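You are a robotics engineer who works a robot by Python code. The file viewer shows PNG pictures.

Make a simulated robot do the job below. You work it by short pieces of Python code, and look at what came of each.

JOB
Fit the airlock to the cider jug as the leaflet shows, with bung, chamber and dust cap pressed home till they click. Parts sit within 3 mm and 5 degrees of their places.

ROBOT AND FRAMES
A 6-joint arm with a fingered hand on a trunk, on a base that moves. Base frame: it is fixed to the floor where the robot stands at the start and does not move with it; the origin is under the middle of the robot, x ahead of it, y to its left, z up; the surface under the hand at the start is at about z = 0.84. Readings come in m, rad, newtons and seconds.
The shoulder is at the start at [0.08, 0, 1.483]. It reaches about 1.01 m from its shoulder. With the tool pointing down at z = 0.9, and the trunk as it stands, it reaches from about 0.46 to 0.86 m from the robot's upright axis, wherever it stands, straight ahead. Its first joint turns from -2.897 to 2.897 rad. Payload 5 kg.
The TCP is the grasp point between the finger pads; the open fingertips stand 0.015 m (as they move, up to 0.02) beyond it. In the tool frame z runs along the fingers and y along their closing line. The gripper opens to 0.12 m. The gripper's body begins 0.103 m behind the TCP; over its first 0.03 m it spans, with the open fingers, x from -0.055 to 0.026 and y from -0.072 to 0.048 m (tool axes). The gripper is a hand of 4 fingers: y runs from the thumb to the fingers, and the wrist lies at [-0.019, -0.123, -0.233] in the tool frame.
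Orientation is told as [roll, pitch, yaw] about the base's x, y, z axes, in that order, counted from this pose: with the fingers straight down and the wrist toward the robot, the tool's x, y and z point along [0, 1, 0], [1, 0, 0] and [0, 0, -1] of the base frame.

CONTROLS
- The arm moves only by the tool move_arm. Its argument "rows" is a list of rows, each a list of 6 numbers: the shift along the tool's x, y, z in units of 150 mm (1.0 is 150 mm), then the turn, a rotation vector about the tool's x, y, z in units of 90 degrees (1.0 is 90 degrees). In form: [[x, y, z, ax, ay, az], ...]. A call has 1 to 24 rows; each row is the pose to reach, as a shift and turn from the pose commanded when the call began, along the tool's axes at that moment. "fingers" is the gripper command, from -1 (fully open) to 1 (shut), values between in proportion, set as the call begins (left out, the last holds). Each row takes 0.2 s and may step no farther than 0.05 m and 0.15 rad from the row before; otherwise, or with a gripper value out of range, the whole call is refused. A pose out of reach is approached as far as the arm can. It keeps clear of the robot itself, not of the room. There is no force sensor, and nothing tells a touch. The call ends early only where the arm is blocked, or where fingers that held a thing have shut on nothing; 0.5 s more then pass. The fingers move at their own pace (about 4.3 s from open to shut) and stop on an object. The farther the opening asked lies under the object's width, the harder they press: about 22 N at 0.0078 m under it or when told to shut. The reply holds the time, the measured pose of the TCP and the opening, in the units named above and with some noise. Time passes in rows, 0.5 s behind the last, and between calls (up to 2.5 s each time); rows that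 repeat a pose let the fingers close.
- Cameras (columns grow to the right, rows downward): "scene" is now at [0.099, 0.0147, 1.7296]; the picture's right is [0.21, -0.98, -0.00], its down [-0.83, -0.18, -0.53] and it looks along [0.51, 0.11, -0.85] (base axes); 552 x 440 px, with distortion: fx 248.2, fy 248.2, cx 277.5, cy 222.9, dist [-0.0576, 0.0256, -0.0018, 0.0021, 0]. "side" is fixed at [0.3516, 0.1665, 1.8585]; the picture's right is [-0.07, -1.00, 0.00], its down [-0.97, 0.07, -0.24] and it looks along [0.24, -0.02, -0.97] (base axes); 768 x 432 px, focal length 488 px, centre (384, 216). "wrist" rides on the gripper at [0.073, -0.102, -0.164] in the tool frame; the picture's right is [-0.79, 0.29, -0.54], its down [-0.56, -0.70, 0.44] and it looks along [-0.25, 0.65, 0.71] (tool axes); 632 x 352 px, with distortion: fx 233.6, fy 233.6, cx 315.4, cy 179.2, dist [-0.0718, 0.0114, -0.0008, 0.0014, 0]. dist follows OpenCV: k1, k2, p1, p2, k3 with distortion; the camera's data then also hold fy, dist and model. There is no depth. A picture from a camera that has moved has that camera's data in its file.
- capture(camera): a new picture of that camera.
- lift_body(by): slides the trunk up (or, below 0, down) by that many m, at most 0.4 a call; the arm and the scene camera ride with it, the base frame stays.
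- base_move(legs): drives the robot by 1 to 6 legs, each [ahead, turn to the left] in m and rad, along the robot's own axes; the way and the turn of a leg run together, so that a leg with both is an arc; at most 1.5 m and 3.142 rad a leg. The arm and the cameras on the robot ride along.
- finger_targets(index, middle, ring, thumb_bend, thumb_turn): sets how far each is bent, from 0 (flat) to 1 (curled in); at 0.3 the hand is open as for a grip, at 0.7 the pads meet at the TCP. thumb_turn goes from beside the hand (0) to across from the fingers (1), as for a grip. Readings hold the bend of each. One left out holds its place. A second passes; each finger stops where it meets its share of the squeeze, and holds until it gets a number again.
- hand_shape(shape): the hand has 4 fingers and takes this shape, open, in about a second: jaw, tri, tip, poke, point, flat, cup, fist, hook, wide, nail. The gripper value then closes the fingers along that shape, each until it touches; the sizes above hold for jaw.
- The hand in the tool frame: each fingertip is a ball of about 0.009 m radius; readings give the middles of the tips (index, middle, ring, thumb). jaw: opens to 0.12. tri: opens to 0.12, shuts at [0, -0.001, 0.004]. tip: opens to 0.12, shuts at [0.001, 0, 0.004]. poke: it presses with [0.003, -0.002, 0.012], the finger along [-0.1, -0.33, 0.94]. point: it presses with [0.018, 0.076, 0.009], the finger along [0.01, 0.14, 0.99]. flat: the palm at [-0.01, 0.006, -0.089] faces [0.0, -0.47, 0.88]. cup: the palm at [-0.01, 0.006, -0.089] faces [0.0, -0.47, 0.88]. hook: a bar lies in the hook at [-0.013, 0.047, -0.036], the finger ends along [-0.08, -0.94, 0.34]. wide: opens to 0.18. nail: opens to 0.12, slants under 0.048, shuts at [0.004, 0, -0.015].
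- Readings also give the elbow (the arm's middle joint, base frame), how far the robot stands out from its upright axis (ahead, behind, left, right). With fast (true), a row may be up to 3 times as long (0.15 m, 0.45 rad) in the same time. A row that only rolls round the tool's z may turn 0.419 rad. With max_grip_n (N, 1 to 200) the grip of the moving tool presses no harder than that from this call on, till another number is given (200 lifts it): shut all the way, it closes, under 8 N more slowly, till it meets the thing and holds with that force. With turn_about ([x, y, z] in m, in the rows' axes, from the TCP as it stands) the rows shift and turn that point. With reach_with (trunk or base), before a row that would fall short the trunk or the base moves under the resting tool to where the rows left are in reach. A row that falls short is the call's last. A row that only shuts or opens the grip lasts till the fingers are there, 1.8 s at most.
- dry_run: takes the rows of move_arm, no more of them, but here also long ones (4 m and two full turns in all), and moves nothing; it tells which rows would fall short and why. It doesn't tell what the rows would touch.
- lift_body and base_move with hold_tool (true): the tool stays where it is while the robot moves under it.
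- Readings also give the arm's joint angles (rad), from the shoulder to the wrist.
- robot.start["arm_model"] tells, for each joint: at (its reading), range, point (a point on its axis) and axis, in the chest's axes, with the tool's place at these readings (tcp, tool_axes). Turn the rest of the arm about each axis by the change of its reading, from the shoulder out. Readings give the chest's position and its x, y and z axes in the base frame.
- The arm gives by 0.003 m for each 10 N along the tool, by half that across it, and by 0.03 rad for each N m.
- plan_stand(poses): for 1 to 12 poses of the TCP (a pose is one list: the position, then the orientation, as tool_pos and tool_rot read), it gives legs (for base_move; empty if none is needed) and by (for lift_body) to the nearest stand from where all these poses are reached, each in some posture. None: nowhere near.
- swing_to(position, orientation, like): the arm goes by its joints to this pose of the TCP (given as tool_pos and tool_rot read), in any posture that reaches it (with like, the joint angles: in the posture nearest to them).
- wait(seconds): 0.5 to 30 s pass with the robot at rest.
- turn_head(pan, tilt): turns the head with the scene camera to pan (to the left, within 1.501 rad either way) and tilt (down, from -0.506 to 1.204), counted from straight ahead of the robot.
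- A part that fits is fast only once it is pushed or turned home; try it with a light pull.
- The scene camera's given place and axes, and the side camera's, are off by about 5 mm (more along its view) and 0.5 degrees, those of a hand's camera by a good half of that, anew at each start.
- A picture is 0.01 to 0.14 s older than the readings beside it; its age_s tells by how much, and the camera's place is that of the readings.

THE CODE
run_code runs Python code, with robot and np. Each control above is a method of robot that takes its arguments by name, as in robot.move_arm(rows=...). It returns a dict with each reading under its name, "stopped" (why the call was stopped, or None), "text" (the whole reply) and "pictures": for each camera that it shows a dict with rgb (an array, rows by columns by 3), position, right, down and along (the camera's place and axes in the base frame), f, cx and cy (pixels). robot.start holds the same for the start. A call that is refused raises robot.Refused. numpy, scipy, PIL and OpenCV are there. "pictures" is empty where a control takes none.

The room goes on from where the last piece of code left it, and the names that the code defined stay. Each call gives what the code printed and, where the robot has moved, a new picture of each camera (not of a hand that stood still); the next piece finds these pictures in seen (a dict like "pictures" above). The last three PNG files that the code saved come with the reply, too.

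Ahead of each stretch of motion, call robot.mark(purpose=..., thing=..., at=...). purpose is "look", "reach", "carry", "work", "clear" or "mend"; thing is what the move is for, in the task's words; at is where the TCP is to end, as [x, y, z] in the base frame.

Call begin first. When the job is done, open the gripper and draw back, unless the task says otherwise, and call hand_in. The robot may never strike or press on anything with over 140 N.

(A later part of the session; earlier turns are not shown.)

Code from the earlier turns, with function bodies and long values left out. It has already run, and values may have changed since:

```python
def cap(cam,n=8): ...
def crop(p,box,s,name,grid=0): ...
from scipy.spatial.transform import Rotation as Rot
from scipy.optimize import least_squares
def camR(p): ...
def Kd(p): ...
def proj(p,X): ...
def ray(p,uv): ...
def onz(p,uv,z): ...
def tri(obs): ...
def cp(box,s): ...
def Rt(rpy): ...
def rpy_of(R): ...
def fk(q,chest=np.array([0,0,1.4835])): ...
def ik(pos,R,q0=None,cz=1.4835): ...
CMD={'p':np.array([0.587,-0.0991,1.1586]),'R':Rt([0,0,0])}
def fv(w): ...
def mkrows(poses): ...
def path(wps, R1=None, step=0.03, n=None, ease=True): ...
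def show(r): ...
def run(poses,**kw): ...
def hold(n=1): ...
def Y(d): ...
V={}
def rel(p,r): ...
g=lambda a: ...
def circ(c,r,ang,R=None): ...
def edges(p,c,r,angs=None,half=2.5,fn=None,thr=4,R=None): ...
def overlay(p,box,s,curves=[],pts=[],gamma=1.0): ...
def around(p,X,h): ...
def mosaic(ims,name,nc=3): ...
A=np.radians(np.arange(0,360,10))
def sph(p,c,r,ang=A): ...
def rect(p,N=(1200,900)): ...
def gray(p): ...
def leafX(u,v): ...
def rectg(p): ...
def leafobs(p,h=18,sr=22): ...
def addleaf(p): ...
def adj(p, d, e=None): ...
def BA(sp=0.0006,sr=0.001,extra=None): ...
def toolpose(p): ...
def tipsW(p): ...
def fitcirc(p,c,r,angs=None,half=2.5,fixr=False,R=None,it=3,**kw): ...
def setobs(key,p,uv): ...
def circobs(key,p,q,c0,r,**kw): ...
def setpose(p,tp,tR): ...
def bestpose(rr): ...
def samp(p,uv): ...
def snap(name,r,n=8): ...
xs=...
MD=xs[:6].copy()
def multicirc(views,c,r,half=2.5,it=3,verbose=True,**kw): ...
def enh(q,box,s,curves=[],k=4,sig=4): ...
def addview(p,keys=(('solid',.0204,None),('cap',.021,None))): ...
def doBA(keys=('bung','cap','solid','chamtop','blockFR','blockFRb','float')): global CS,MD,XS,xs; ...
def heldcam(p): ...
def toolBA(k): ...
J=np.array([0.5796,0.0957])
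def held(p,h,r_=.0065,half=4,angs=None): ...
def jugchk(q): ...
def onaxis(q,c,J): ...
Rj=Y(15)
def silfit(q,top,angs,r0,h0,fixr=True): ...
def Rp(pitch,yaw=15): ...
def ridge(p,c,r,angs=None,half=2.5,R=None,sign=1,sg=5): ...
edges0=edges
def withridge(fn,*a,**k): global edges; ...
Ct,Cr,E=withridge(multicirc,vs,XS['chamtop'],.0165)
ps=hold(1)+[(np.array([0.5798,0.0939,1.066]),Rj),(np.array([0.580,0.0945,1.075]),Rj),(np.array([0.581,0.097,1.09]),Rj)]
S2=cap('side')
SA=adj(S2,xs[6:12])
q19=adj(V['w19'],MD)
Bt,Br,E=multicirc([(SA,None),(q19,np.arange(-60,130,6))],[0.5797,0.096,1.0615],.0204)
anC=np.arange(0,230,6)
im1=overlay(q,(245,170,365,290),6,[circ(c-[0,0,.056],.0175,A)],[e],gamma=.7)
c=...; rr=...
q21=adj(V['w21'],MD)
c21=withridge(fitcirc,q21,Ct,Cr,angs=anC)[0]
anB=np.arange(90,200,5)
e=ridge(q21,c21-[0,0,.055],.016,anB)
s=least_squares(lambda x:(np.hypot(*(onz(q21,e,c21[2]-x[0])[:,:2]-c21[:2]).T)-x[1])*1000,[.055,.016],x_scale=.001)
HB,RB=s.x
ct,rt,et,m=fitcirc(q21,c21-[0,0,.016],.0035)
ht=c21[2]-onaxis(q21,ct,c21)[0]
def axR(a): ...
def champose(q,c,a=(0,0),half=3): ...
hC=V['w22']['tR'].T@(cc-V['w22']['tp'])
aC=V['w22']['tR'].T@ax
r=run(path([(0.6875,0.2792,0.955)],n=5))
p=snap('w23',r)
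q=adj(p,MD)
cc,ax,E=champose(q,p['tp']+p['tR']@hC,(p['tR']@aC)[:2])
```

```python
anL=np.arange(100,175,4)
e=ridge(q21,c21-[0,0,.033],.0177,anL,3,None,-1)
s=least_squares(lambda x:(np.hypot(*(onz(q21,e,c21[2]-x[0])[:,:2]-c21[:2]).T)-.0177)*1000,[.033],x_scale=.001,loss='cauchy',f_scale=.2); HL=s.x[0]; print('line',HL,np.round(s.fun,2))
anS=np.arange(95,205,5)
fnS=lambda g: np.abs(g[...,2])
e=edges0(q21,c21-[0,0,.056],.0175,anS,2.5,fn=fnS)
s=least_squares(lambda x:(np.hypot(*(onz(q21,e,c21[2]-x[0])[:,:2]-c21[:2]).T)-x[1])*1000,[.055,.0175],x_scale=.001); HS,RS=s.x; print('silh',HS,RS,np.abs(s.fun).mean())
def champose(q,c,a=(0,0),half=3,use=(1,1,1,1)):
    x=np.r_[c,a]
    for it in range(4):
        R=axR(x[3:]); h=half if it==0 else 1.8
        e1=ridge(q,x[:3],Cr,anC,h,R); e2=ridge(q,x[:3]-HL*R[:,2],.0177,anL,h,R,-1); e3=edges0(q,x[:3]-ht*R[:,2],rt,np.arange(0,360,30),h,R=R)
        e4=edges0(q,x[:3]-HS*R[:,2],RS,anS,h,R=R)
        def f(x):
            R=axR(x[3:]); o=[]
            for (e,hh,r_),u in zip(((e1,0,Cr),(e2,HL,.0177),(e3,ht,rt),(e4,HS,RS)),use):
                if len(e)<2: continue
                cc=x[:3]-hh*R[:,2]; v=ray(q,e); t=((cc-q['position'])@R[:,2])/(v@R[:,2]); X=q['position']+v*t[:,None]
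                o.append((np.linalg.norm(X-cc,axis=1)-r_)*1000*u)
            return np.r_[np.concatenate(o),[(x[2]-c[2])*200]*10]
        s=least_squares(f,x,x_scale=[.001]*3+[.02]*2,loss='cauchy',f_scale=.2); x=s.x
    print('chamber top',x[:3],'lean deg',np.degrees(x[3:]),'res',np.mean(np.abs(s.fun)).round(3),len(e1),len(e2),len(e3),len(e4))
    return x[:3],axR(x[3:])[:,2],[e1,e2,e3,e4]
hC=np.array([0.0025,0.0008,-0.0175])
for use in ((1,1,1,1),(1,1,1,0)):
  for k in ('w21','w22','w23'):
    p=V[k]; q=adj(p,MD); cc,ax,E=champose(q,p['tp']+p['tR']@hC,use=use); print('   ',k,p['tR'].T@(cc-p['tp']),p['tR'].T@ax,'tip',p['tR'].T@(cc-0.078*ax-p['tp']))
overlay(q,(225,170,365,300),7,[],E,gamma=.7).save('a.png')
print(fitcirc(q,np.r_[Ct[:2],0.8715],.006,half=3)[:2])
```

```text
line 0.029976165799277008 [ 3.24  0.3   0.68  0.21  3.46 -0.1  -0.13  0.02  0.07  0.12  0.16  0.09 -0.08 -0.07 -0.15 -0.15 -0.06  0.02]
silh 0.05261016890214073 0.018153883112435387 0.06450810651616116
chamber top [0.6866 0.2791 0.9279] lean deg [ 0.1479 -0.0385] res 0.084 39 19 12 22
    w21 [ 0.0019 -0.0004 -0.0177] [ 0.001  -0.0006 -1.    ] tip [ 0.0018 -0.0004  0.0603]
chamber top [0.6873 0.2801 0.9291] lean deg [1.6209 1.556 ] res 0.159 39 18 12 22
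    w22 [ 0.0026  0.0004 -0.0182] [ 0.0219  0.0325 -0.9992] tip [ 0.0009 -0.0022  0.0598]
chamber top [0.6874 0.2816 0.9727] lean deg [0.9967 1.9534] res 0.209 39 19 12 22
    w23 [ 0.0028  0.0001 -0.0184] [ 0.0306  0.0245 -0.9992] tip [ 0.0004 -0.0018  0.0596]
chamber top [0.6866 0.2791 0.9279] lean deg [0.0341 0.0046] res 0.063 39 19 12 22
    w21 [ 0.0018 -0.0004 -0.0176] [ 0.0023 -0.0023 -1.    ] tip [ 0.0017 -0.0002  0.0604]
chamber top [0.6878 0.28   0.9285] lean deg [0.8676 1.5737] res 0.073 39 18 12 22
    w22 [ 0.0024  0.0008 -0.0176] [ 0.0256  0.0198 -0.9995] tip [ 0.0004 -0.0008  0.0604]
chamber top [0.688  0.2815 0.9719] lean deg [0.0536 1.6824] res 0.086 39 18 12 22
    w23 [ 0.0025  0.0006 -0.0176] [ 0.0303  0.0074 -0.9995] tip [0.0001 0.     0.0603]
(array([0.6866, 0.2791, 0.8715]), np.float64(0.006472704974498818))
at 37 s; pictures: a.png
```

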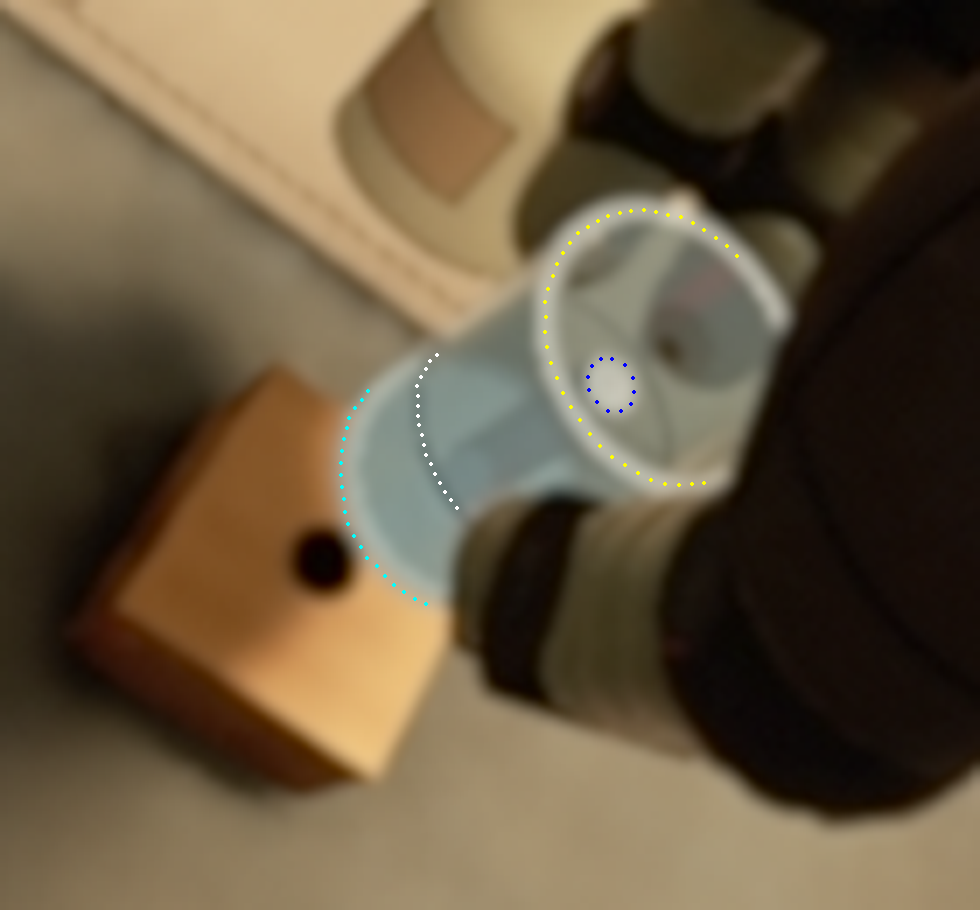

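```python
hC=np.array([0.0025,0.0006,-0.0176]); aC=np.array([0.03,0.015,-1.]); aC/=np.linalg.norm(aC)
def upright(a,yaw=15):
    v=Y(yaw)@a; w=np.cross(v,[0,0,1.]); return Rot.from_rotvec(w/np.linalg.norm(w)*np.arcsin(np.linalg.norm(w))).as_matrix()@Y(yaw)
Rc=upright(aC); print(rpy_of(Rc))
H=np.array([0.5803,0.0961,1.0615])
tgt=H-Rc@hC; tgt[2]=1.139; tgt[0]-=0.0005; print(tgt)
ps=path([(0.6875,0.2792,1.06),(0.64,0.195,1.165),(tgt[0],tgt[1],1.162),tgt],Rc,step=0.028)
d=robot.dry_run(rows=mkrows(ps)); print(d['text'])
print([round(ik(a,b,V['w23']['r']['joint angles'])[0][5],3) for a,b in ps])
```

```text
[ 0.03   -0.015   0.2616]
[0.58   0.0941 1.139 ]
every row is in reach
fingertips at the last pose, as now bent (base frame): [[0.599, 0.112, 1.134], [0.603, 0.088, 1.134], [0.583, 0.059, 1.215], [0.557, 0.088, 1.135]]
[np.float64(-1.256), np.float64(-1.309), np.float64(-1.371), np.float64(-1.444), np.float64(-1.525), np.float64(-1.609), np.float64(-1.693), np.float64(-1.772), np.float64(-1.84), np.float64(-1.89), np.float64(-1.92), np.float64(-1.939), np.float64(-1.938), np.float64(-1.895)]
at 37 s; pictures: scene, wrist, side
```

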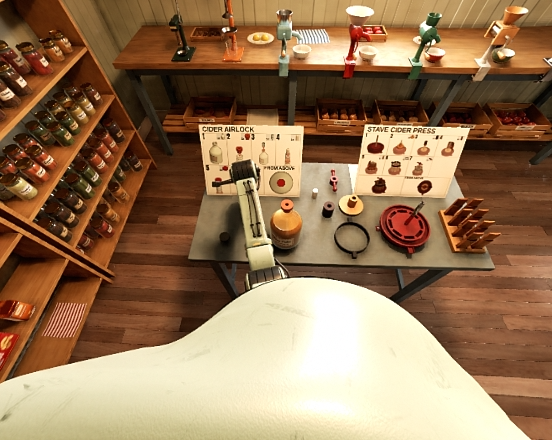

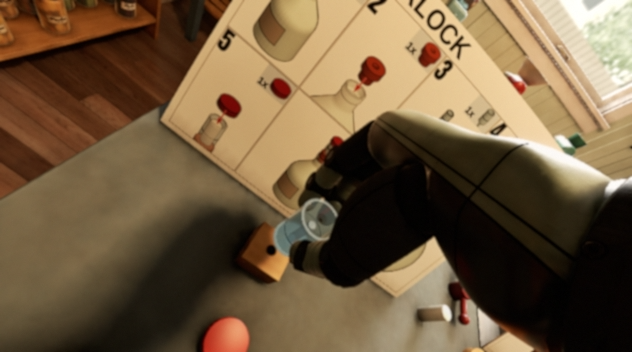

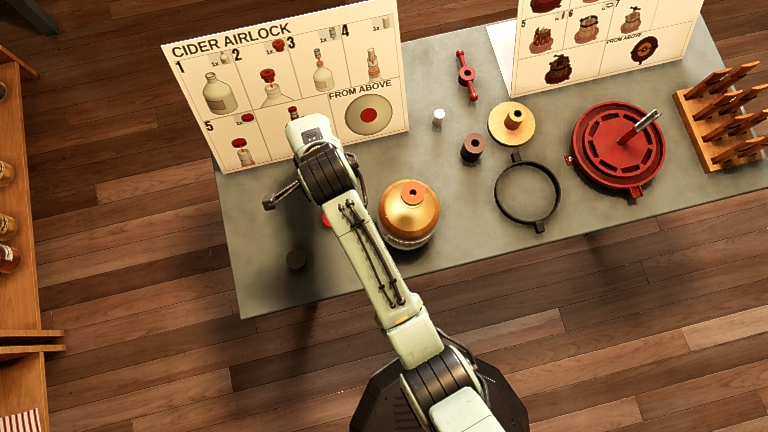

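```python
r=run(ps)
p=snap('w24',r); q=adj(p,MD); jc=jugchk(q)
for use in ((1,1,1,1),(1,1,1,0)):
    cc,ax,E=champose(q,p['tp']+p['tR']@hC,use=use); print('   ',p['tR'].T@(cc-p['tp']),p['tR'].T@ax,'tip',cc-0.078*ax)
S3=cap('side'); SA=adj(S3,xs[6:12])
bx2=(235,180,355,300)
mosaic([overlay(q,bx2,6,[circ(H,.0204,A),circ(H,.0065,A),circ(cc-.078*ax,.005,A)],E,gamma=.7),overlay(q,bx2,6,gamma=.7),overlay(SA,around(SA,H+[0,0,.03],40),9,[circ(cc-.055*ax,.0178,A),circ(H,.0065,A)],gamma=.7),overlay(SA,around(SA,H+[0,0,.03],40),9,gamma=.7)],'a.png',2)
```

```text
t 40.0 stopped None pos [0.5804, 0.0933, 1.1383] rot [0.027, -0.016, 0.264] w 0.0263
  cmd [0.58   0.0941 1.139 ] [ 0.03   -0.015   0.2616] err mm [ 0.4 -0.8 -0.7]
  tips [[0.012, 0.0221, 0.005], [-0.0117, 0.0215, 0.0027], [-0.0327, -0.0058, -0.0776], [-0.0001, -0.0234, 0.002]] bend [0.61, 0.62, 1.0, 0.61, 1.0] chest [-0.0002, 0.0015, 1.483] q [-0.094, 0.321, 0.0, 2.227, 0.131, -1.895, -0.077]
  tool best [0.5806 0.0936 1.1384] [ 0.0265 -0.0151  0.2637] given [0.5825 0.0944 1.1376] [ 0.0257 -0.0141  0.2652]
jug [0.5788 0.0943 0.9691] 0.28
chamber top [0.5798 0.0959 1.1566] lean deg [0.1684 0.7687] res 0.159 39 19 12 22
    [ 0.0029  0.0001 -0.0182] [ 0.0386  0.0215 -0.999 ] tip [0.5796 0.0949 1.0786]
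chamber top [0.5802 0.0959 1.1562] lean deg [-0.4021  0.6445] res 0.086 39 19 12 22
    [ 0.0028  0.0004 -0.0177] [ 0.0391  0.0113 -0.9992] tip [0.5807 0.095  1.0782]
at 40 s; pictures: scene, wrist, side, a.png
```

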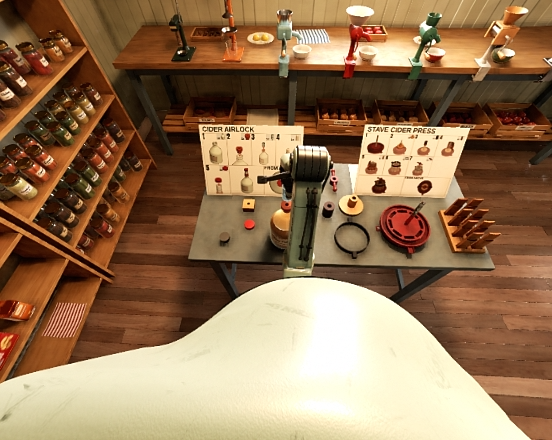

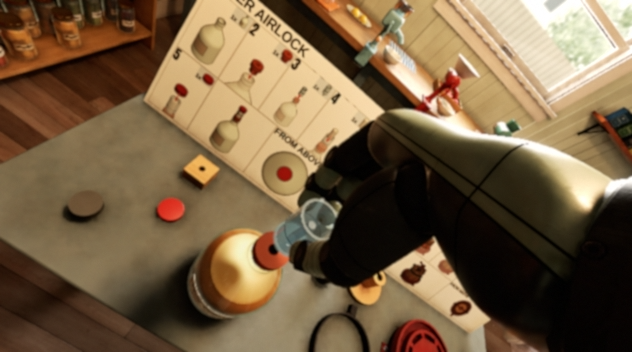

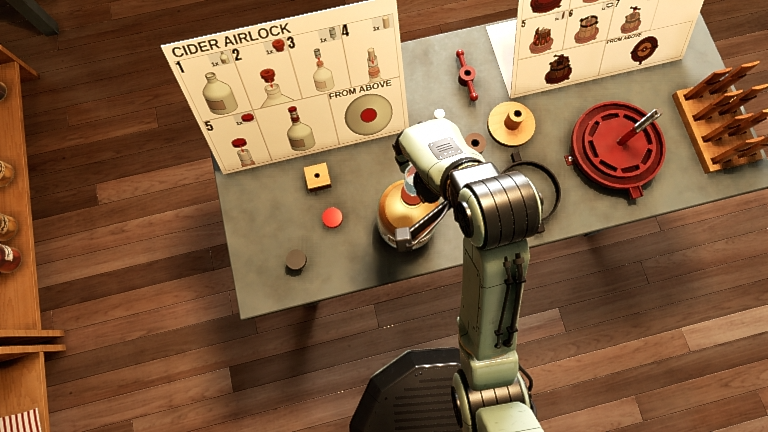

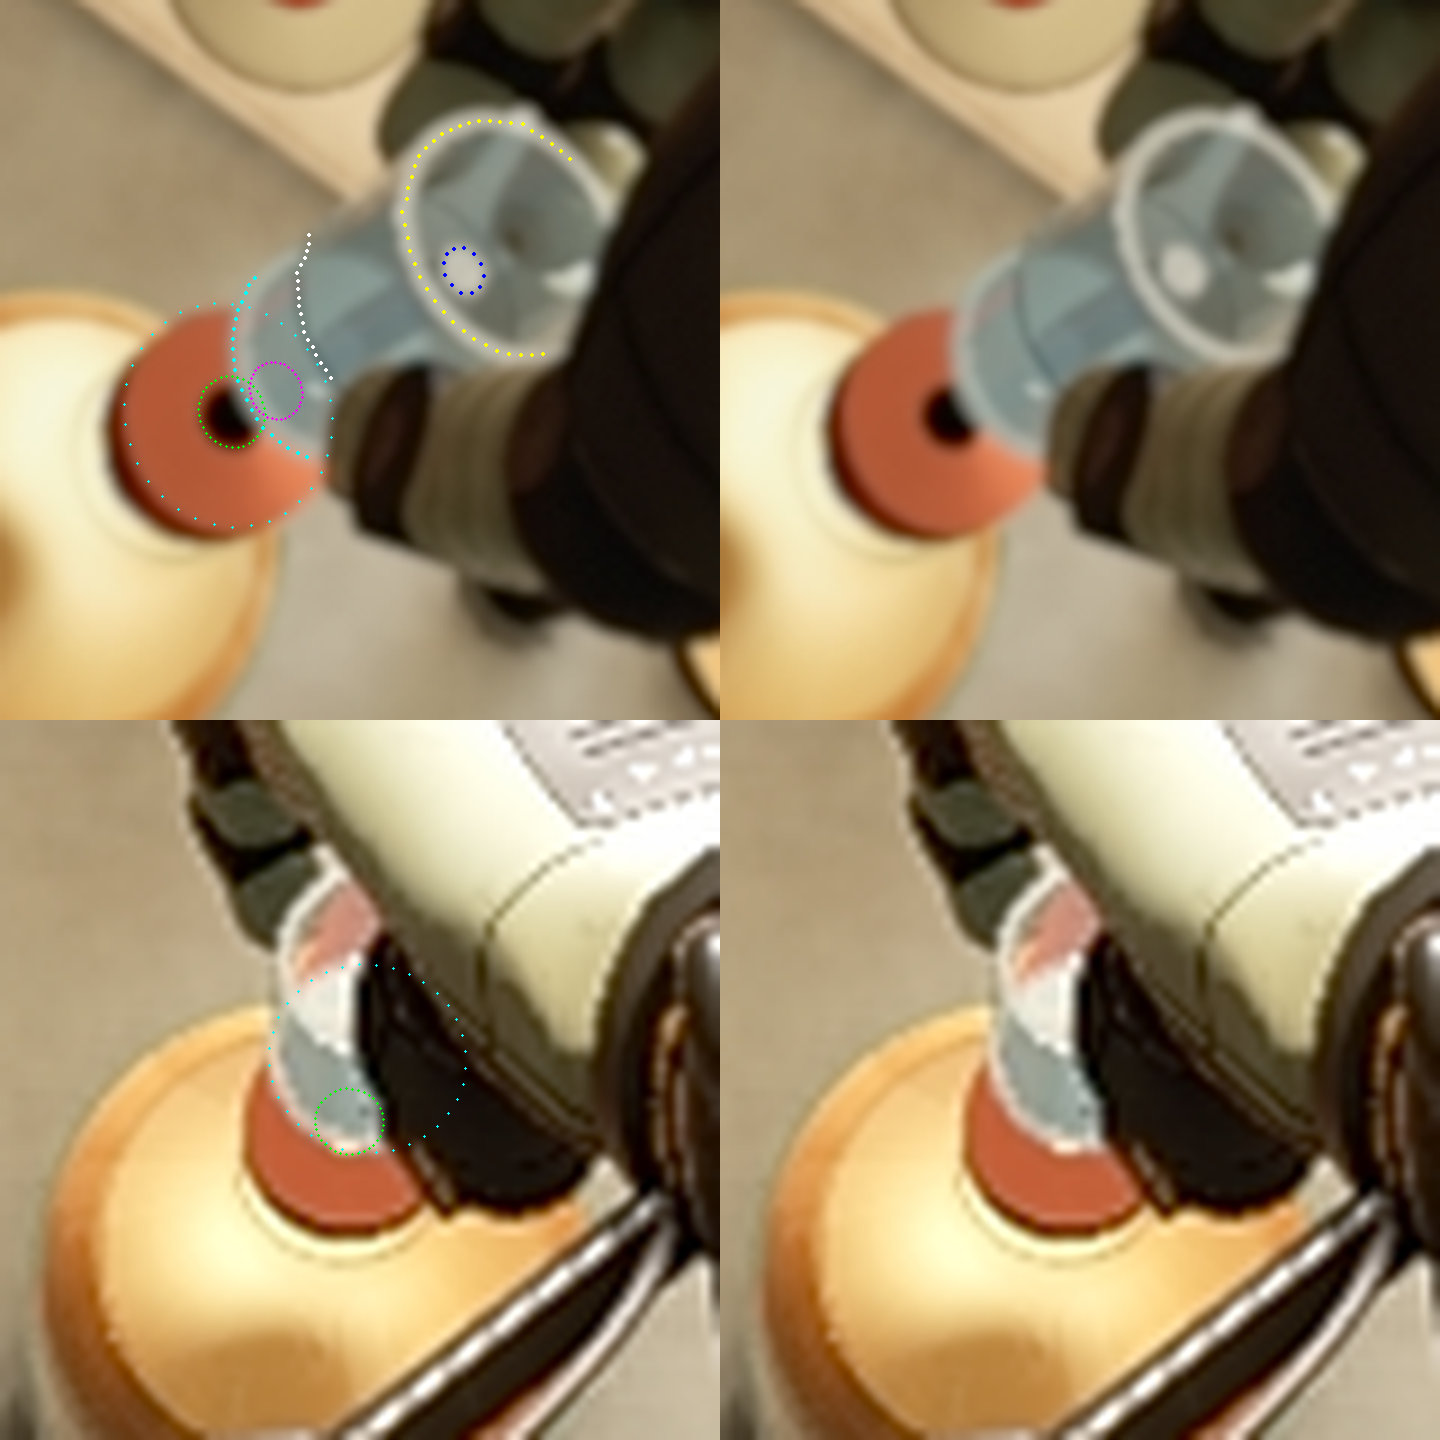

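```python
def chk(name,r,img=True):
    p=snap(name,r); q=adj(p,MD); jc=jugchk(q); off=jc[:2]-J
    out=[]
    for use in ((1,1,1,1),(1,1,1,0)):
        cc,ax,E=champose(q,p['tp']+p['tR']@hC,use=use); tip=cc-0.078*ax
        print('   ',p['tR'].T@(cc-p['tp']),p['tR'].T@ax,'tip',tip,'tip-hole mm',np.round((tip[:2]-H[:2]-off*.8)*1000,1))
    s=cap('side',4); SA=adj(s,xs[6:12]); Hh=H+np.r_[off*.8,0]
    mosaic([overlay(q,bx2,6,[circ(Hh,.0204,A),circ(Hh,.0065,A),circ(cc-.078*ax,.005,A)],E,gamma=.7),overlay(q,bx2,6,gamma=.7),overlay(SA,around(SA,H+[0,0,.03],40),9,gamma=.7)],'a.png',2)
    return p,q,cc,ax
print(fitcirc(q,H,.0065,angs=np.arange(80,230,8),fixr=True,half=2)[:2])
r=run(path([(0.580,0.0938,1.126)],Rt([0.034,-0.015,0.2616]),n=2))
p,q,cc,ax=chk('w25',r)
```

```text
(array([0.5797, 0.0955, 1.0615]), 0.0065)
t 40.6 stopped None pos [0.581, 0.0937, 1.1243] rot [0.036, -0.012, 0.263] w 0.0263
  cmd [0.58   0.0938 1.126 ] [ 0.034  -0.015   0.2616] err mm [ 1.  -0.1 -1.7]
  tips [[0.012, 0.0221, 0.005], [-0.0117, 0.0215, 0.0027], [-0.0327, -0.0058, -0.0776], [-0.0001, -0.0234, 0.002]] bend [0.61, 0.62, 1.0, 0.61, 1.0] chest [-0.0004, 0.0012, 1.483] q [-0.089, 0.297, 0.0, 2.211, 0.14, -1.859, -0.077]
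  tool best [0.581  0.0939 1.1248] [ 0.0358 -0.0118  0.2629] given [0.5811 0.0955 1.124 ] [ 0.0357 -0.013   0.2658]
jug [0.5792 0.0953 0.9691] 0.25
chamber top [0.5803 0.0961 1.1432] lean deg [0.5624 0.3844] res 0.151 39 19 12 22
    [ 0.003   0.0001 -0.0183] [ 0.0397  0.023  -0.9989] tip [0.5795 0.0956 1.0652] tip-hole mm [-0.4 -0.2]
chamber top [0.5807 0.096  1.1426] lean deg [-0.16   -0.0422] res 0.086 39 19 12 22
    [ 0.0028  0.0005 -0.0177] [ 0.0358  0.0089 -0.9993] tip [0.5809 0.0961 1.0646] tip-hole mm [1.  0.3]
at 41 s; pictures: scene, wrist, side, a.png
```

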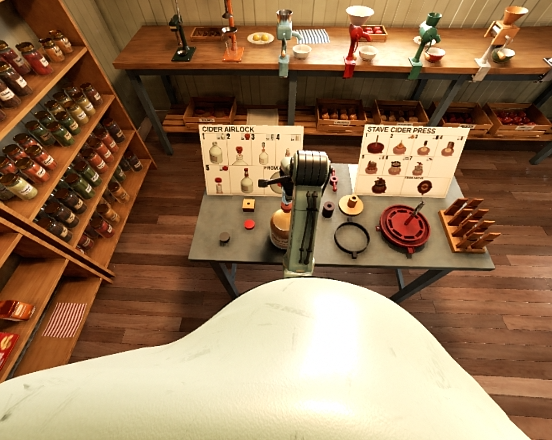

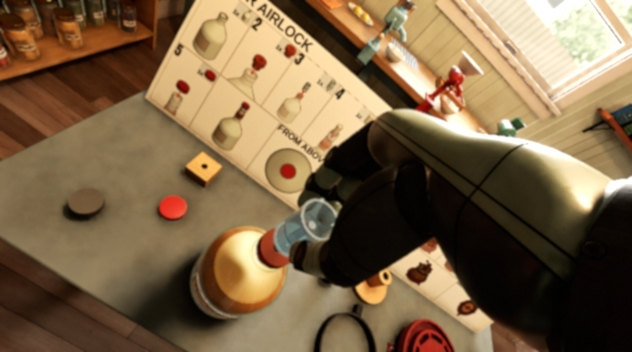

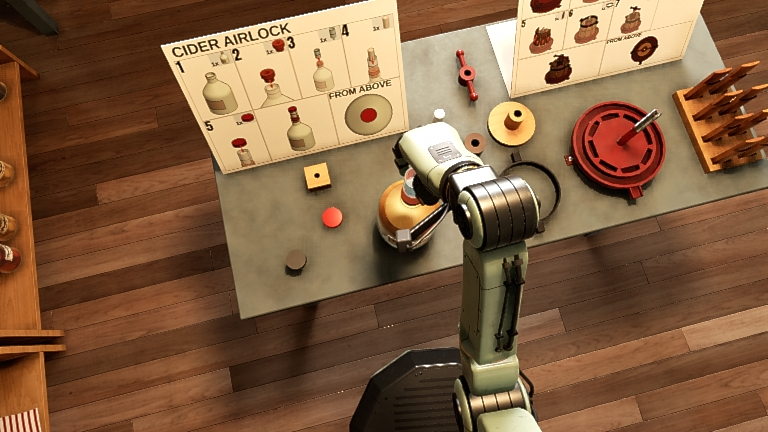

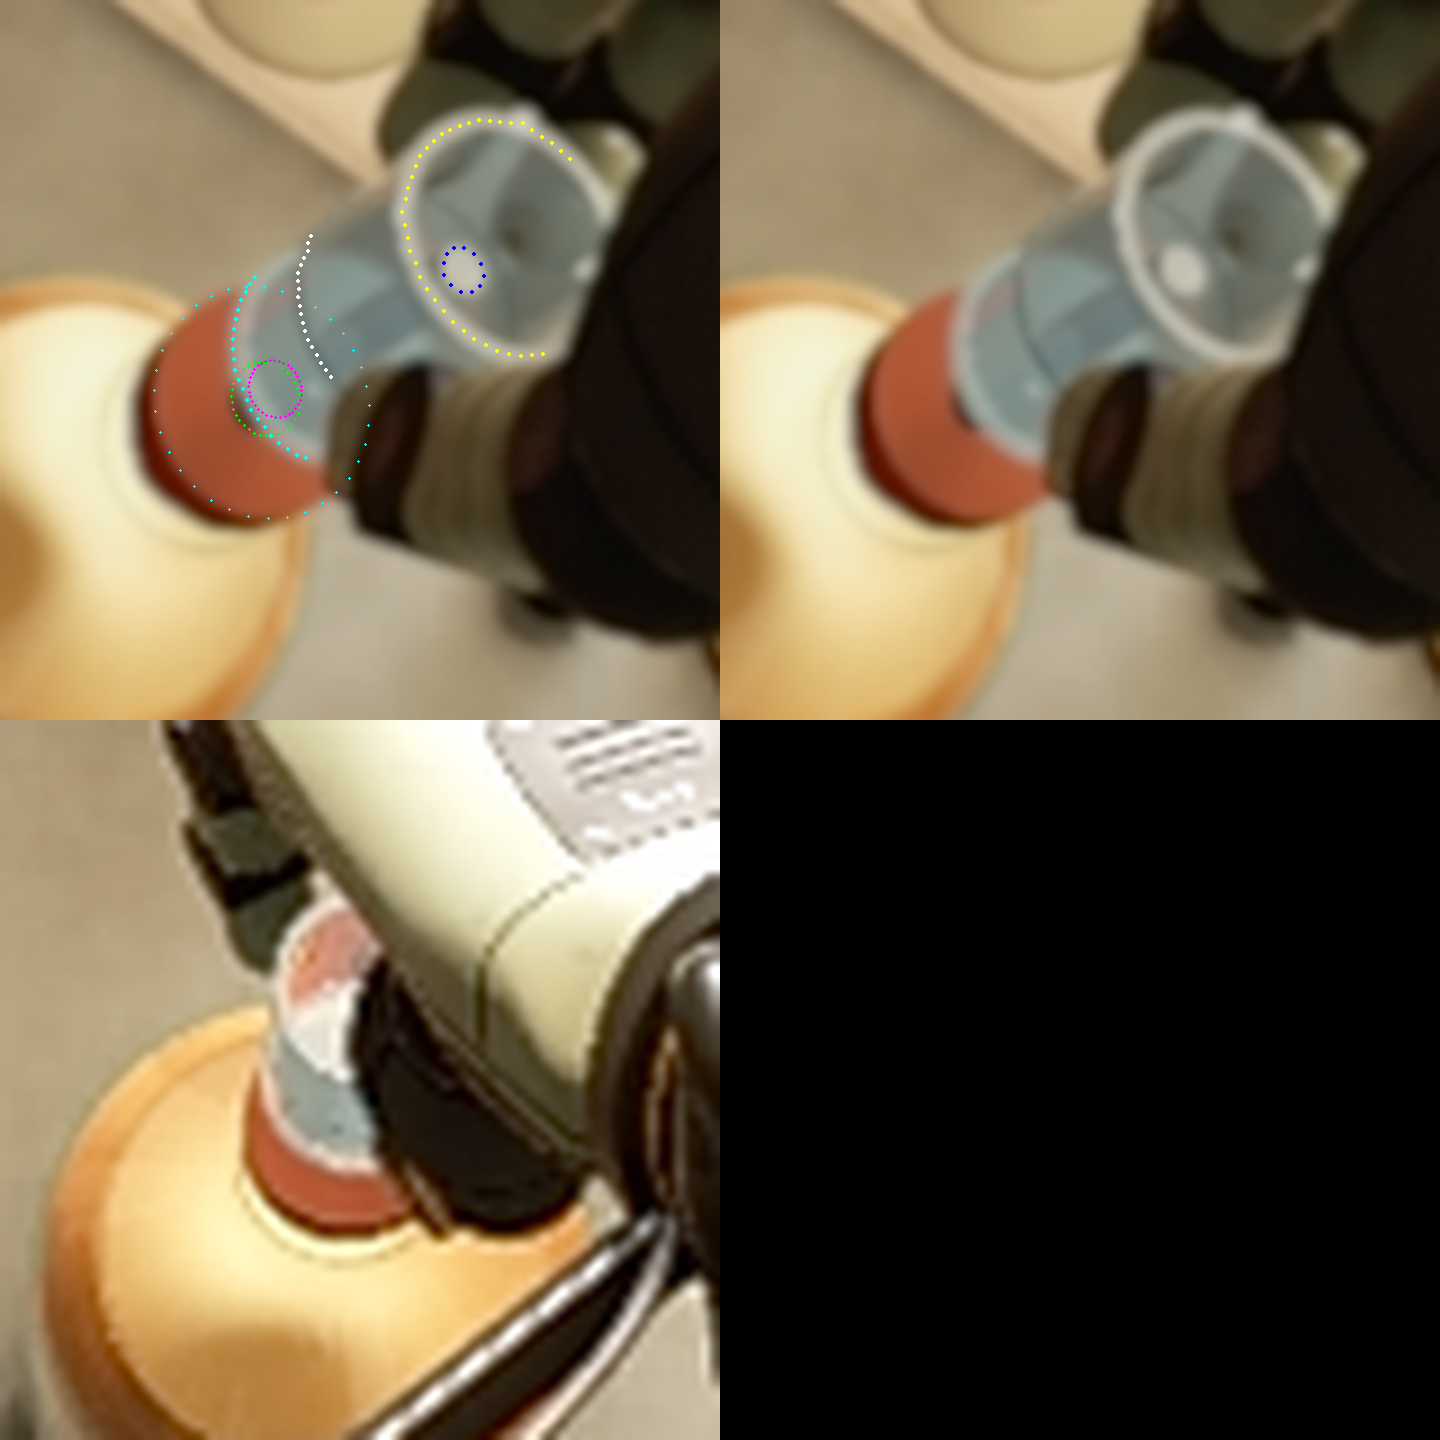

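```python
r=run(path([(0.580,0.0938,1.115)],n=3))
p,q,cc,ax=chk('w26',r)
if r['tool_pos'][2]-CMD['p'][2]<0.0006 and np.hypot(*ax[:2])<0.025:
    r=run(path([(0.580,0.0938,1.100)],n=3))
    p,q,cc,ax=chk('w27',r)
```

```text
t 41.7 stopped None pos [0.5807, 0.0937, 1.1145] rot [0.036, -0.016, 0.261] w 0.0263
  cmd [0.58   0.0938 1.115 ] [ 0.034  -0.015   0.2616] err mm [ 0.7 -0.1 -0.5]
  tips [[0.012, 0.0221, 0.005], [-0.0117, 0.0215, 0.0027], [-0.0327, -0.0058, -0.0776], [-0.0001, -0.0234, 0.002]] bend [0.61, 0.62, 1.0, 0.61, 1.0] chest [-0.0004, 0.0012, 1.483] q [-0.089, 0.274, 0.0, 2.204, 0.138, -1.827, -0.082]
  tool best [0.5805 0.0938 1.1148] [ 0.0353 -0.0149  0.2617] given [0.5814 0.0945 1.1143] [ 0.0363 -0.0137  0.2639]
jug [0.5798 0.0955 0.9691] 0.16
chamber top [0.5797 0.0959 1.1331] lean deg [0.4855 0.3446] res 0.159 39 19 12 22
    [ 0.0029  0.0001 -0.0183] [ 0.0389  0.0246 -0.9989] tip [0.5791 0.0955 1.0551] tip-hole mm [-1.4 -0.5]
chamber top [0.5801 0.0958 1.1326] lean deg [-0.3139 -0.074 ] res 0.092 39 19 12 22
    [ 0.0028  0.0004 -0.0177] [ 0.0355  0.0093 -0.9993] tip [0.5805 0.0959 1.0546] tip-hole mm [0. 0.]
t 42.6 stopped None pos [0.5795, 0.0934, 1.1014] rot [0.036, -0.016, 0.261] w 0.0264
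  cmd [0.58   0.0938 1.1   ] [ 0.034  -0.015   0.2616] err mm [-0.5 -0.4  1.4]
  tips [[0.0108, 0.0227, 0.0043], [-0.0111, 0.0212, 0.0039], [-0.0327, -0.0058, -0.0776], [-0.0001, -0.0234, 0.002]] bend [0.61, 0.62, 1.0, 0.61, 1.0] chest [-0.0004, 0.0012, 1.483] q [-0.089, 0.246, 0.0, 2.19, 0.136, -1.785, -0.087]
  tool best [0.5796 0.0935 1.1011] [ 0.0354 -0.015   0.2611] given [0.581  0.0947 1.1004] [ 0.0348 -0.0152  0.2641]
jug [0.5792 0.0945 0.9691] 0.32
chamber top [0.5786 0.0955 1.1196] lean deg [ 0.4712 -0.299 ] res 0.179 39 18 12 22
    [ 0.0028 -0.0002 -0.0184] [ 0.0282  0.0216 -0.9994] tip [0.578  0.0959 1.0416] tip-hole mm [-2.   0.8]
chamber top [0.5792 0.0953 1.1189] lean deg [-0.3806 -0.4239] res 0.087 39 18 12 22
    [ 0.0025  0.0003 -0.0177] [ 0.0299  0.0067 -0.9995] tip [0.5797 0.0959 1.0409] tip-hole mm [-0.3  0.8]
at 43 s; pictures: scene, wrist, side, a.png
```

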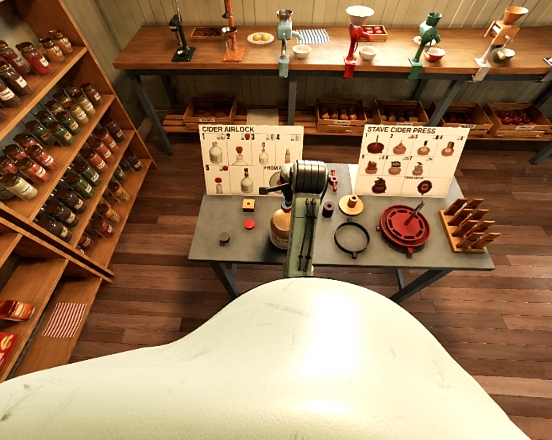

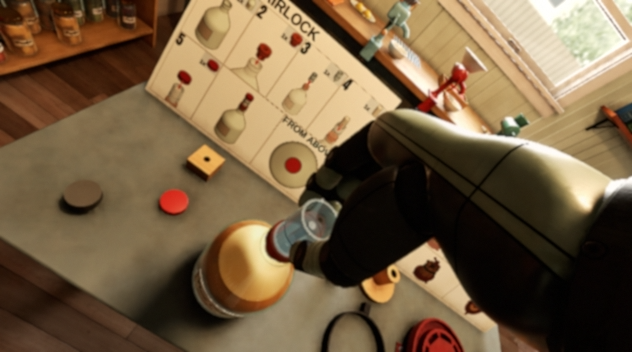

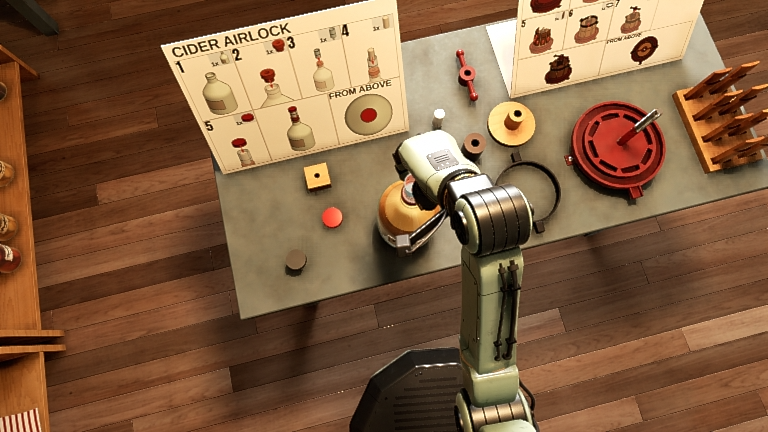

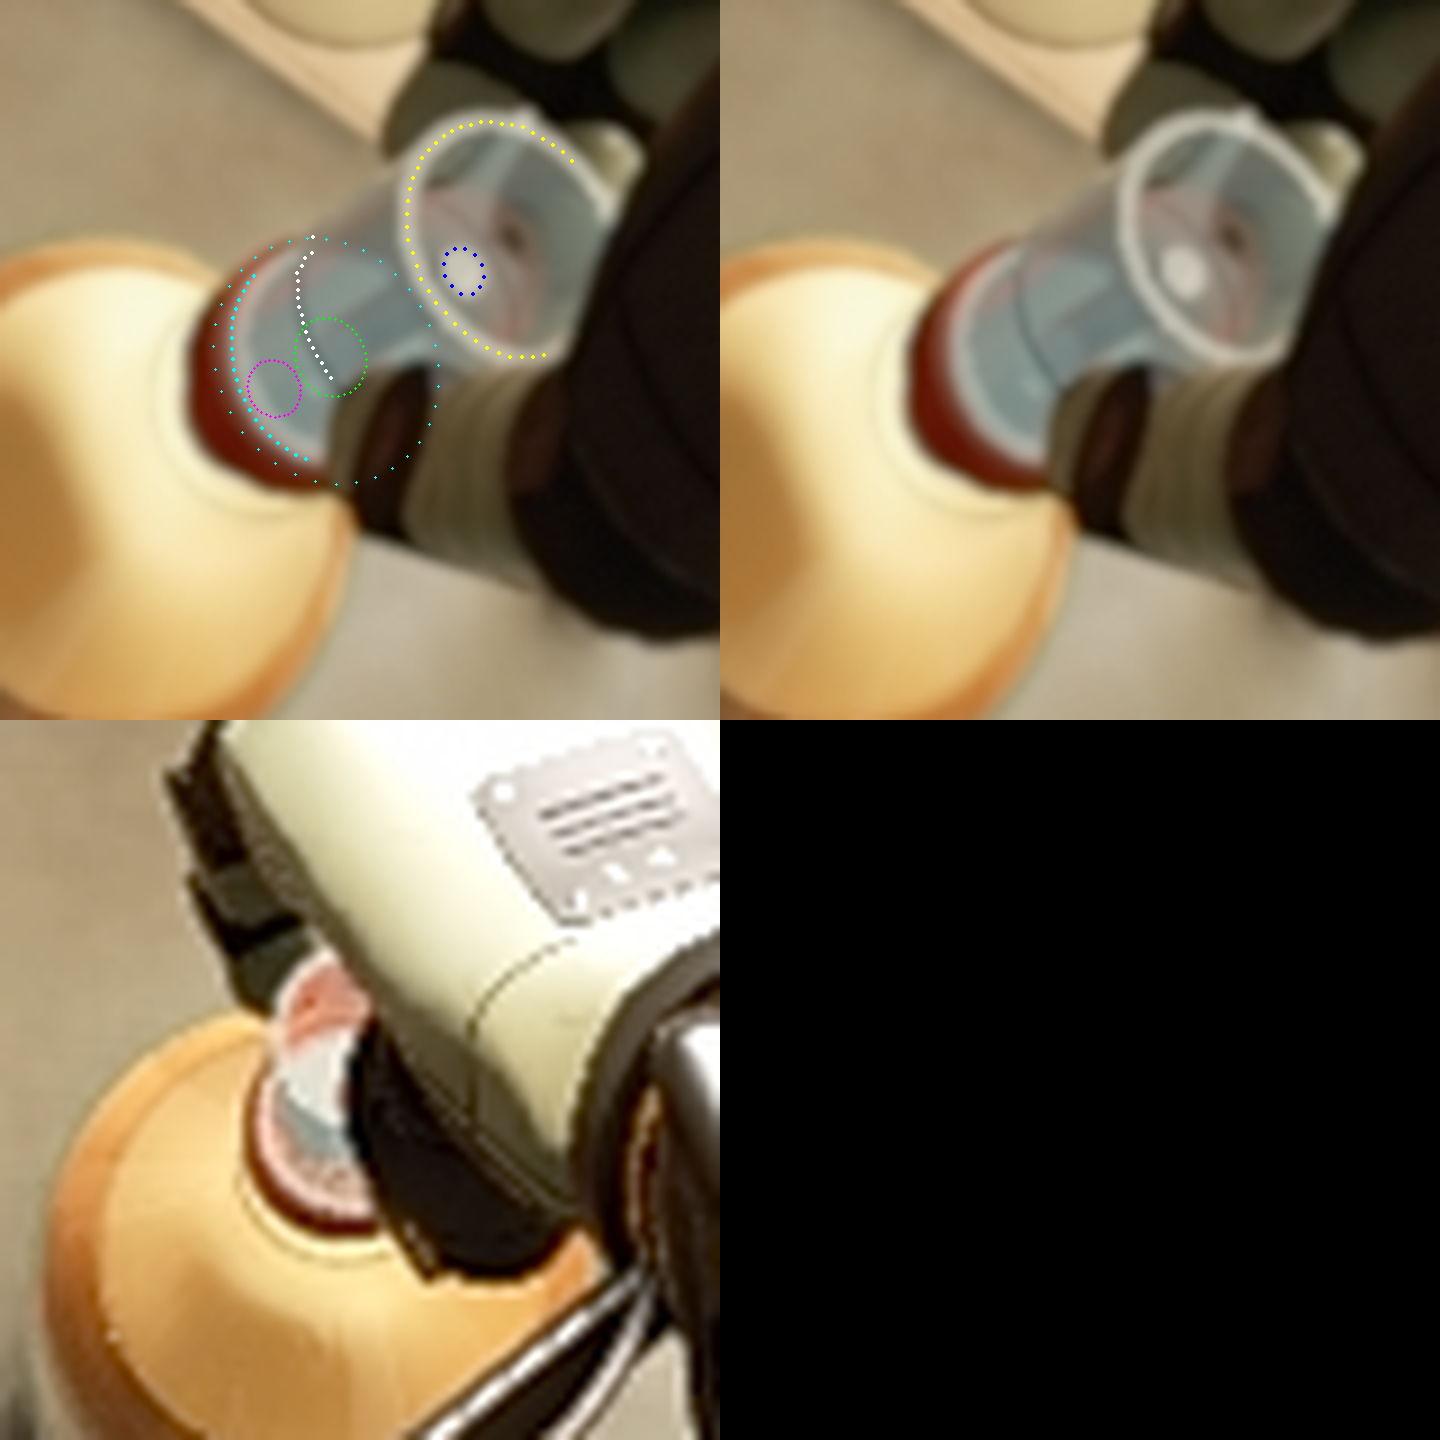

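```python
robot.mark(purpose='work',thing='chamber',at=[0.580,0.094,1.098])
ps=[(np.array([0.580-.0004*i,0.0938-.0001*i,1.100-.0028*i]),Rt([0.034,-0.015+.004*i,0.2616])) for i in (1,2,3,4)]
r=run(ps)
p,q,cc,ax=chk('w28',r); jc=jugchk(q); print('top if on axis',onaxis(q,cc,jc[:2]+H[:2]-J))
```

```text
t 43.8 stopped None pos [0.5799, 0.0936, 1.0978] rot [0.036, -0.013, 0.265] w 0.0279
  cmd [0.5784 0.0934 1.0888] [0.034  0.001  0.2616] err mm [1.5 0.2 9. ]
  tips [[0.0114, 0.0238, 0.0043], [-0.0111, 0.0212, 0.0039], [-0.0327, -0.0058, -0.0776], [-0.0001, -0.0234, 0.002]] bend [0.61, 0.63, 1.0, 0.6, 1.0] chest [-0.0003, -0.0003, 1.483] q [-0.089, 0.244, 0.0, 2.178, 0.136, -1.777, -0.089]
  tool best [0.5804 0.0937 1.0971] [ 0.0357 -0.0106  0.2636] given [0.582  0.094  1.0972] [ 0.0352 -0.0117  0.2632]
jug [0.5791 0.0951 0.9691] 0.21
chamber top [0.5804 0.0956 1.1161] lean deg [ 0.2657 -0.2436] res 0.121 39 19 12 22
    [ 0.0026  0.0008 -0.019 ] [ 0.0304  0.014  -0.9994] tip [0.5801 0.096  1.0381] tip-hole mm [0.2 0.4]
chamber top [0.5809 0.0955 1.1155] lean deg [-0.0831 -0.4377] res 0.088 39 19 12 22
    [ 0.0023  0.0012 -0.0183] [ 0.0287  0.0072 -0.9996] tip [0.581  0.0961 1.0375] tip-hole mm [1.2 0.5]
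jug [0.5791 0.0951 0.9691] 0.21
top if on axis (np.float64(1.116771985171185), array([0.2554, 0.3981]))
at 44 s; pictures: scene, wrist, side, a.png
```

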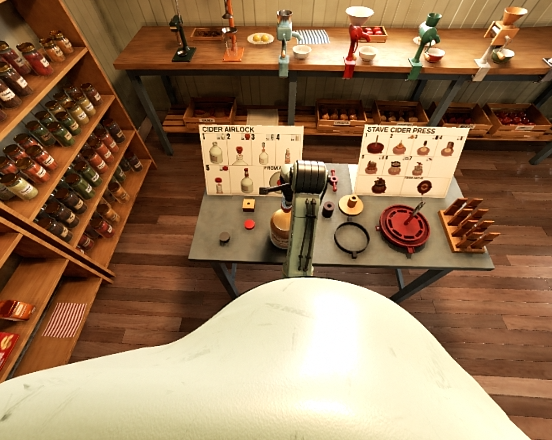

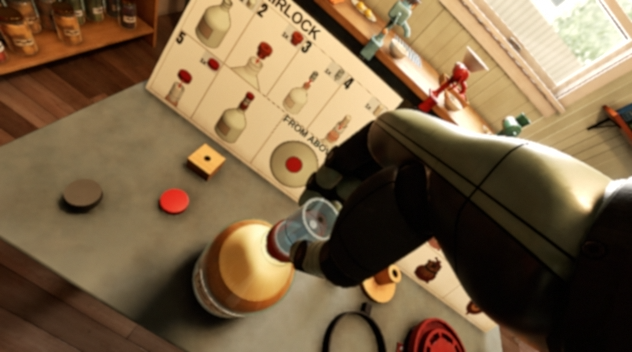

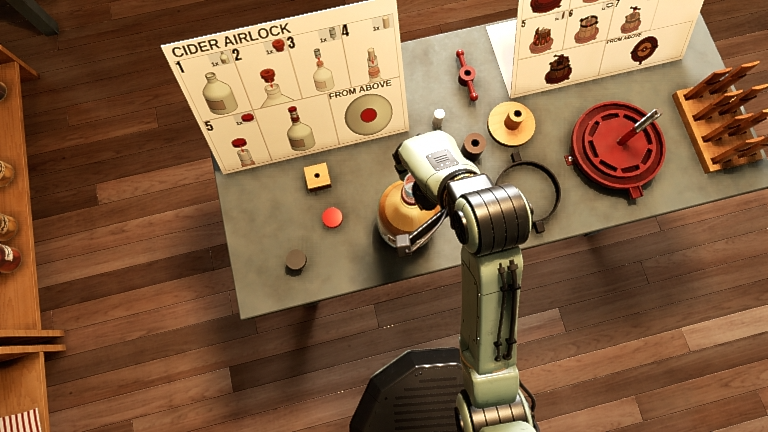

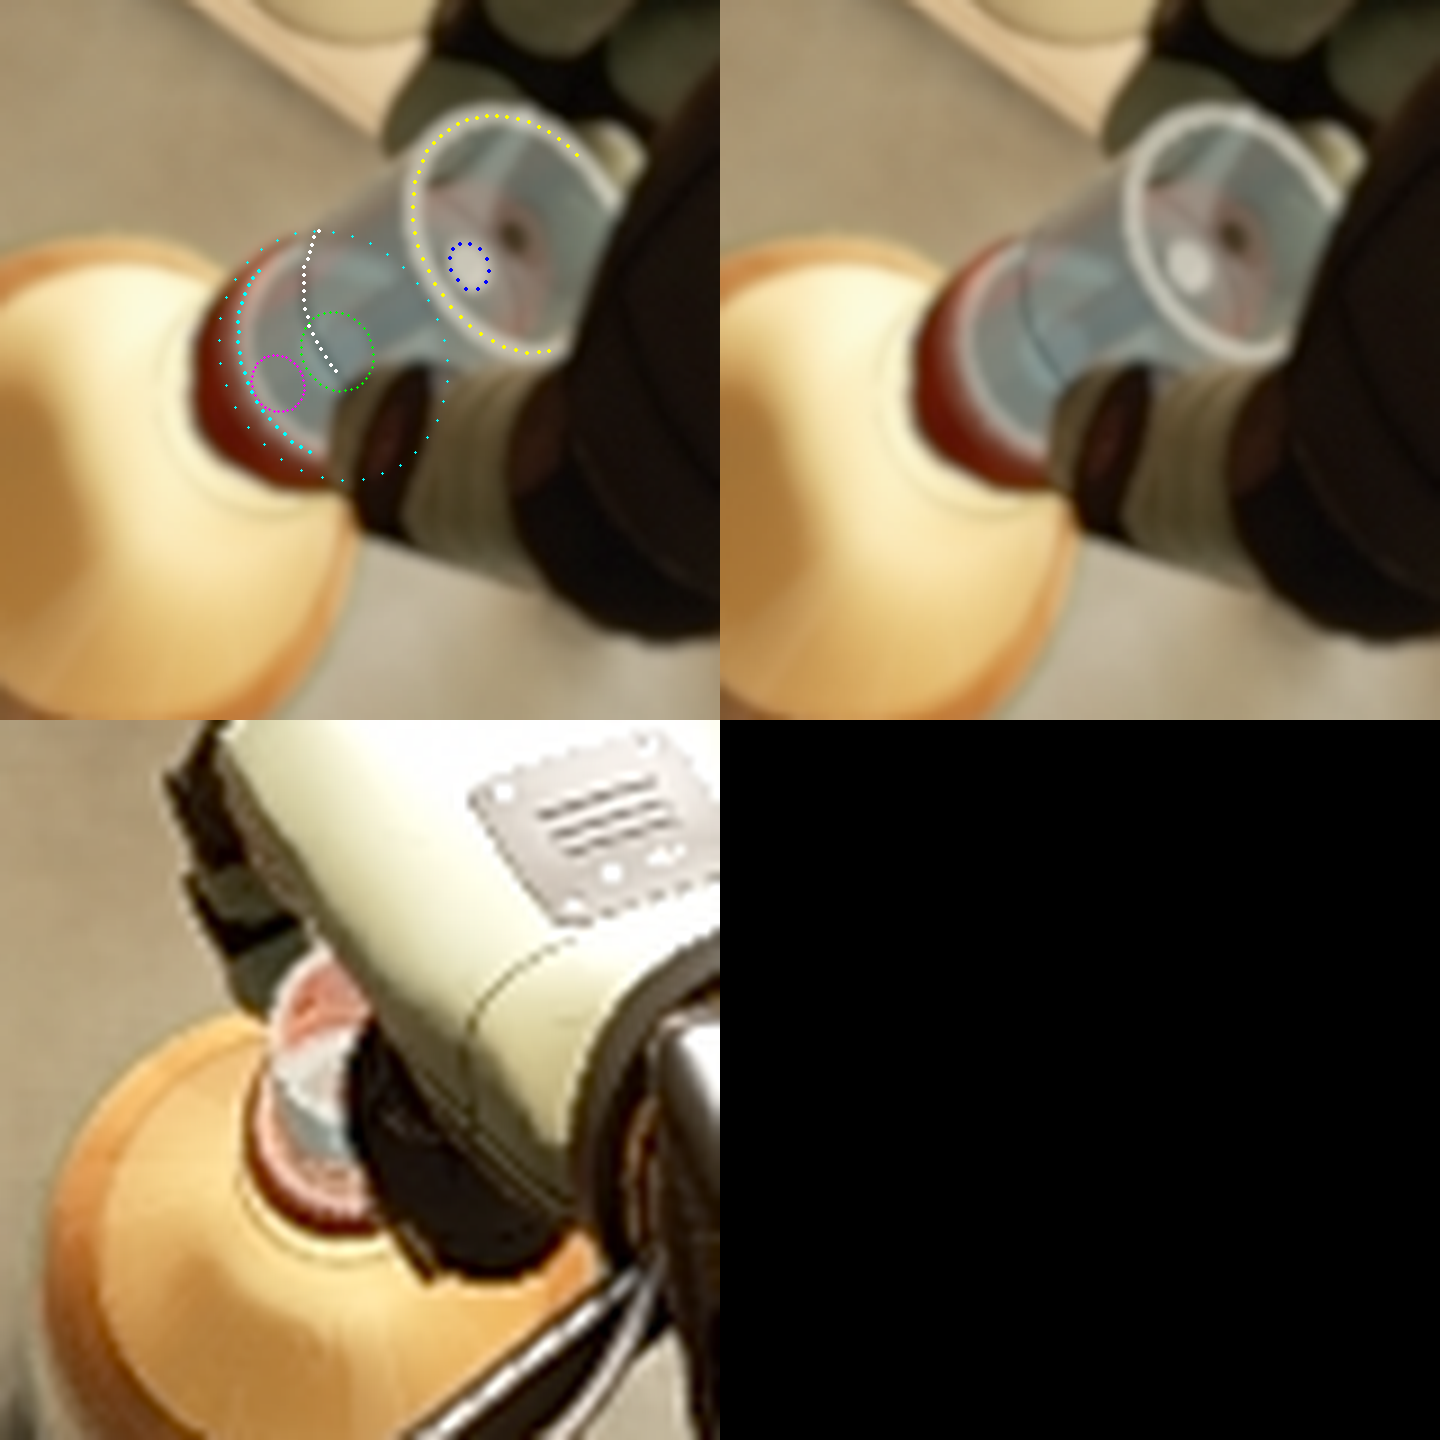

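```python
Rc=Rt([0.034,-0.014,0.2616])
ps=[(np.array([0.5792,0.0936,1.093]),Rt([0.034,-0.006,0.2616]))]+[(np.array([0.580,0.0938,z]),Rc) for z in (1.0965,1.0975,1.0982,1.099,1.1002,1.1014,1.1026)]
r=run(ps,max_grip_n=2)
p,q,cc,ax=chk('w29',r); jc=jugchk(q); print('top if on axis',onaxis(q,cc,jc[:2]+H[:2]-J))
```

```text
t 45.9 stopped None pos [0.5804, 0.0935, 1.1001] rot [0.037, -0.009, 0.263] w 0.0288
  cmd [0.58   0.0938 1.1026] [ 0.034  -0.014   0.2616] err mm [ 0.4 -0.3 -2.5]
  tips [[0.0124, 0.0244, 0.0046], [-0.0119, 0.0225, 0.0054], [-0.0319, -0.0072, -0.0708], [0.0005, -0.0258, 0.0029]] bend [0.6, 0.61, 0.98, 0.6, 1.0] chest [0.0009, -0.0012, 1.4828] q [-0.089, 0.25, 0.0, 2.189, 0.138, -1.792, -0.087]
  tool best [0.58   0.0938 1.1008] [ 0.0365 -0.0096  0.2632] given [0.5802 0.0943 1.1009] [ 0.0364 -0.0089  0.2642]
jug [0.579  0.0951 0.9691] 0.26
chamber top [0.5791 0.0958 1.1182] lean deg [-0.022  -0.0627] res 0.128 39 17 12 22
    [ 0.0028 -0.0002 -0.0173] [ 0.0355  0.009  -0.9993] tip [0.5791 0.0959 1.0402] tip-hole mm [-0.8  0.3]
chamber top [0.5792 0.0958 1.118 ] lean deg [-0.2443  0.1789] res 0.085 39 17 12 22
    [ 0.0028 -0.0001 -0.0172] [ 0.0406  0.0063 -0.9992] tip [0.5795 0.0955 1.04  ] tip-hole mm [-0.3 -0.1]
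jug [0.579  0.0951 0.9691] 0.26
top if on axis (np.float64(1.1172637140549861), array([0.0934, 0.1455]))
at 46 s; pictures: scene, wrist, side, a.png
```

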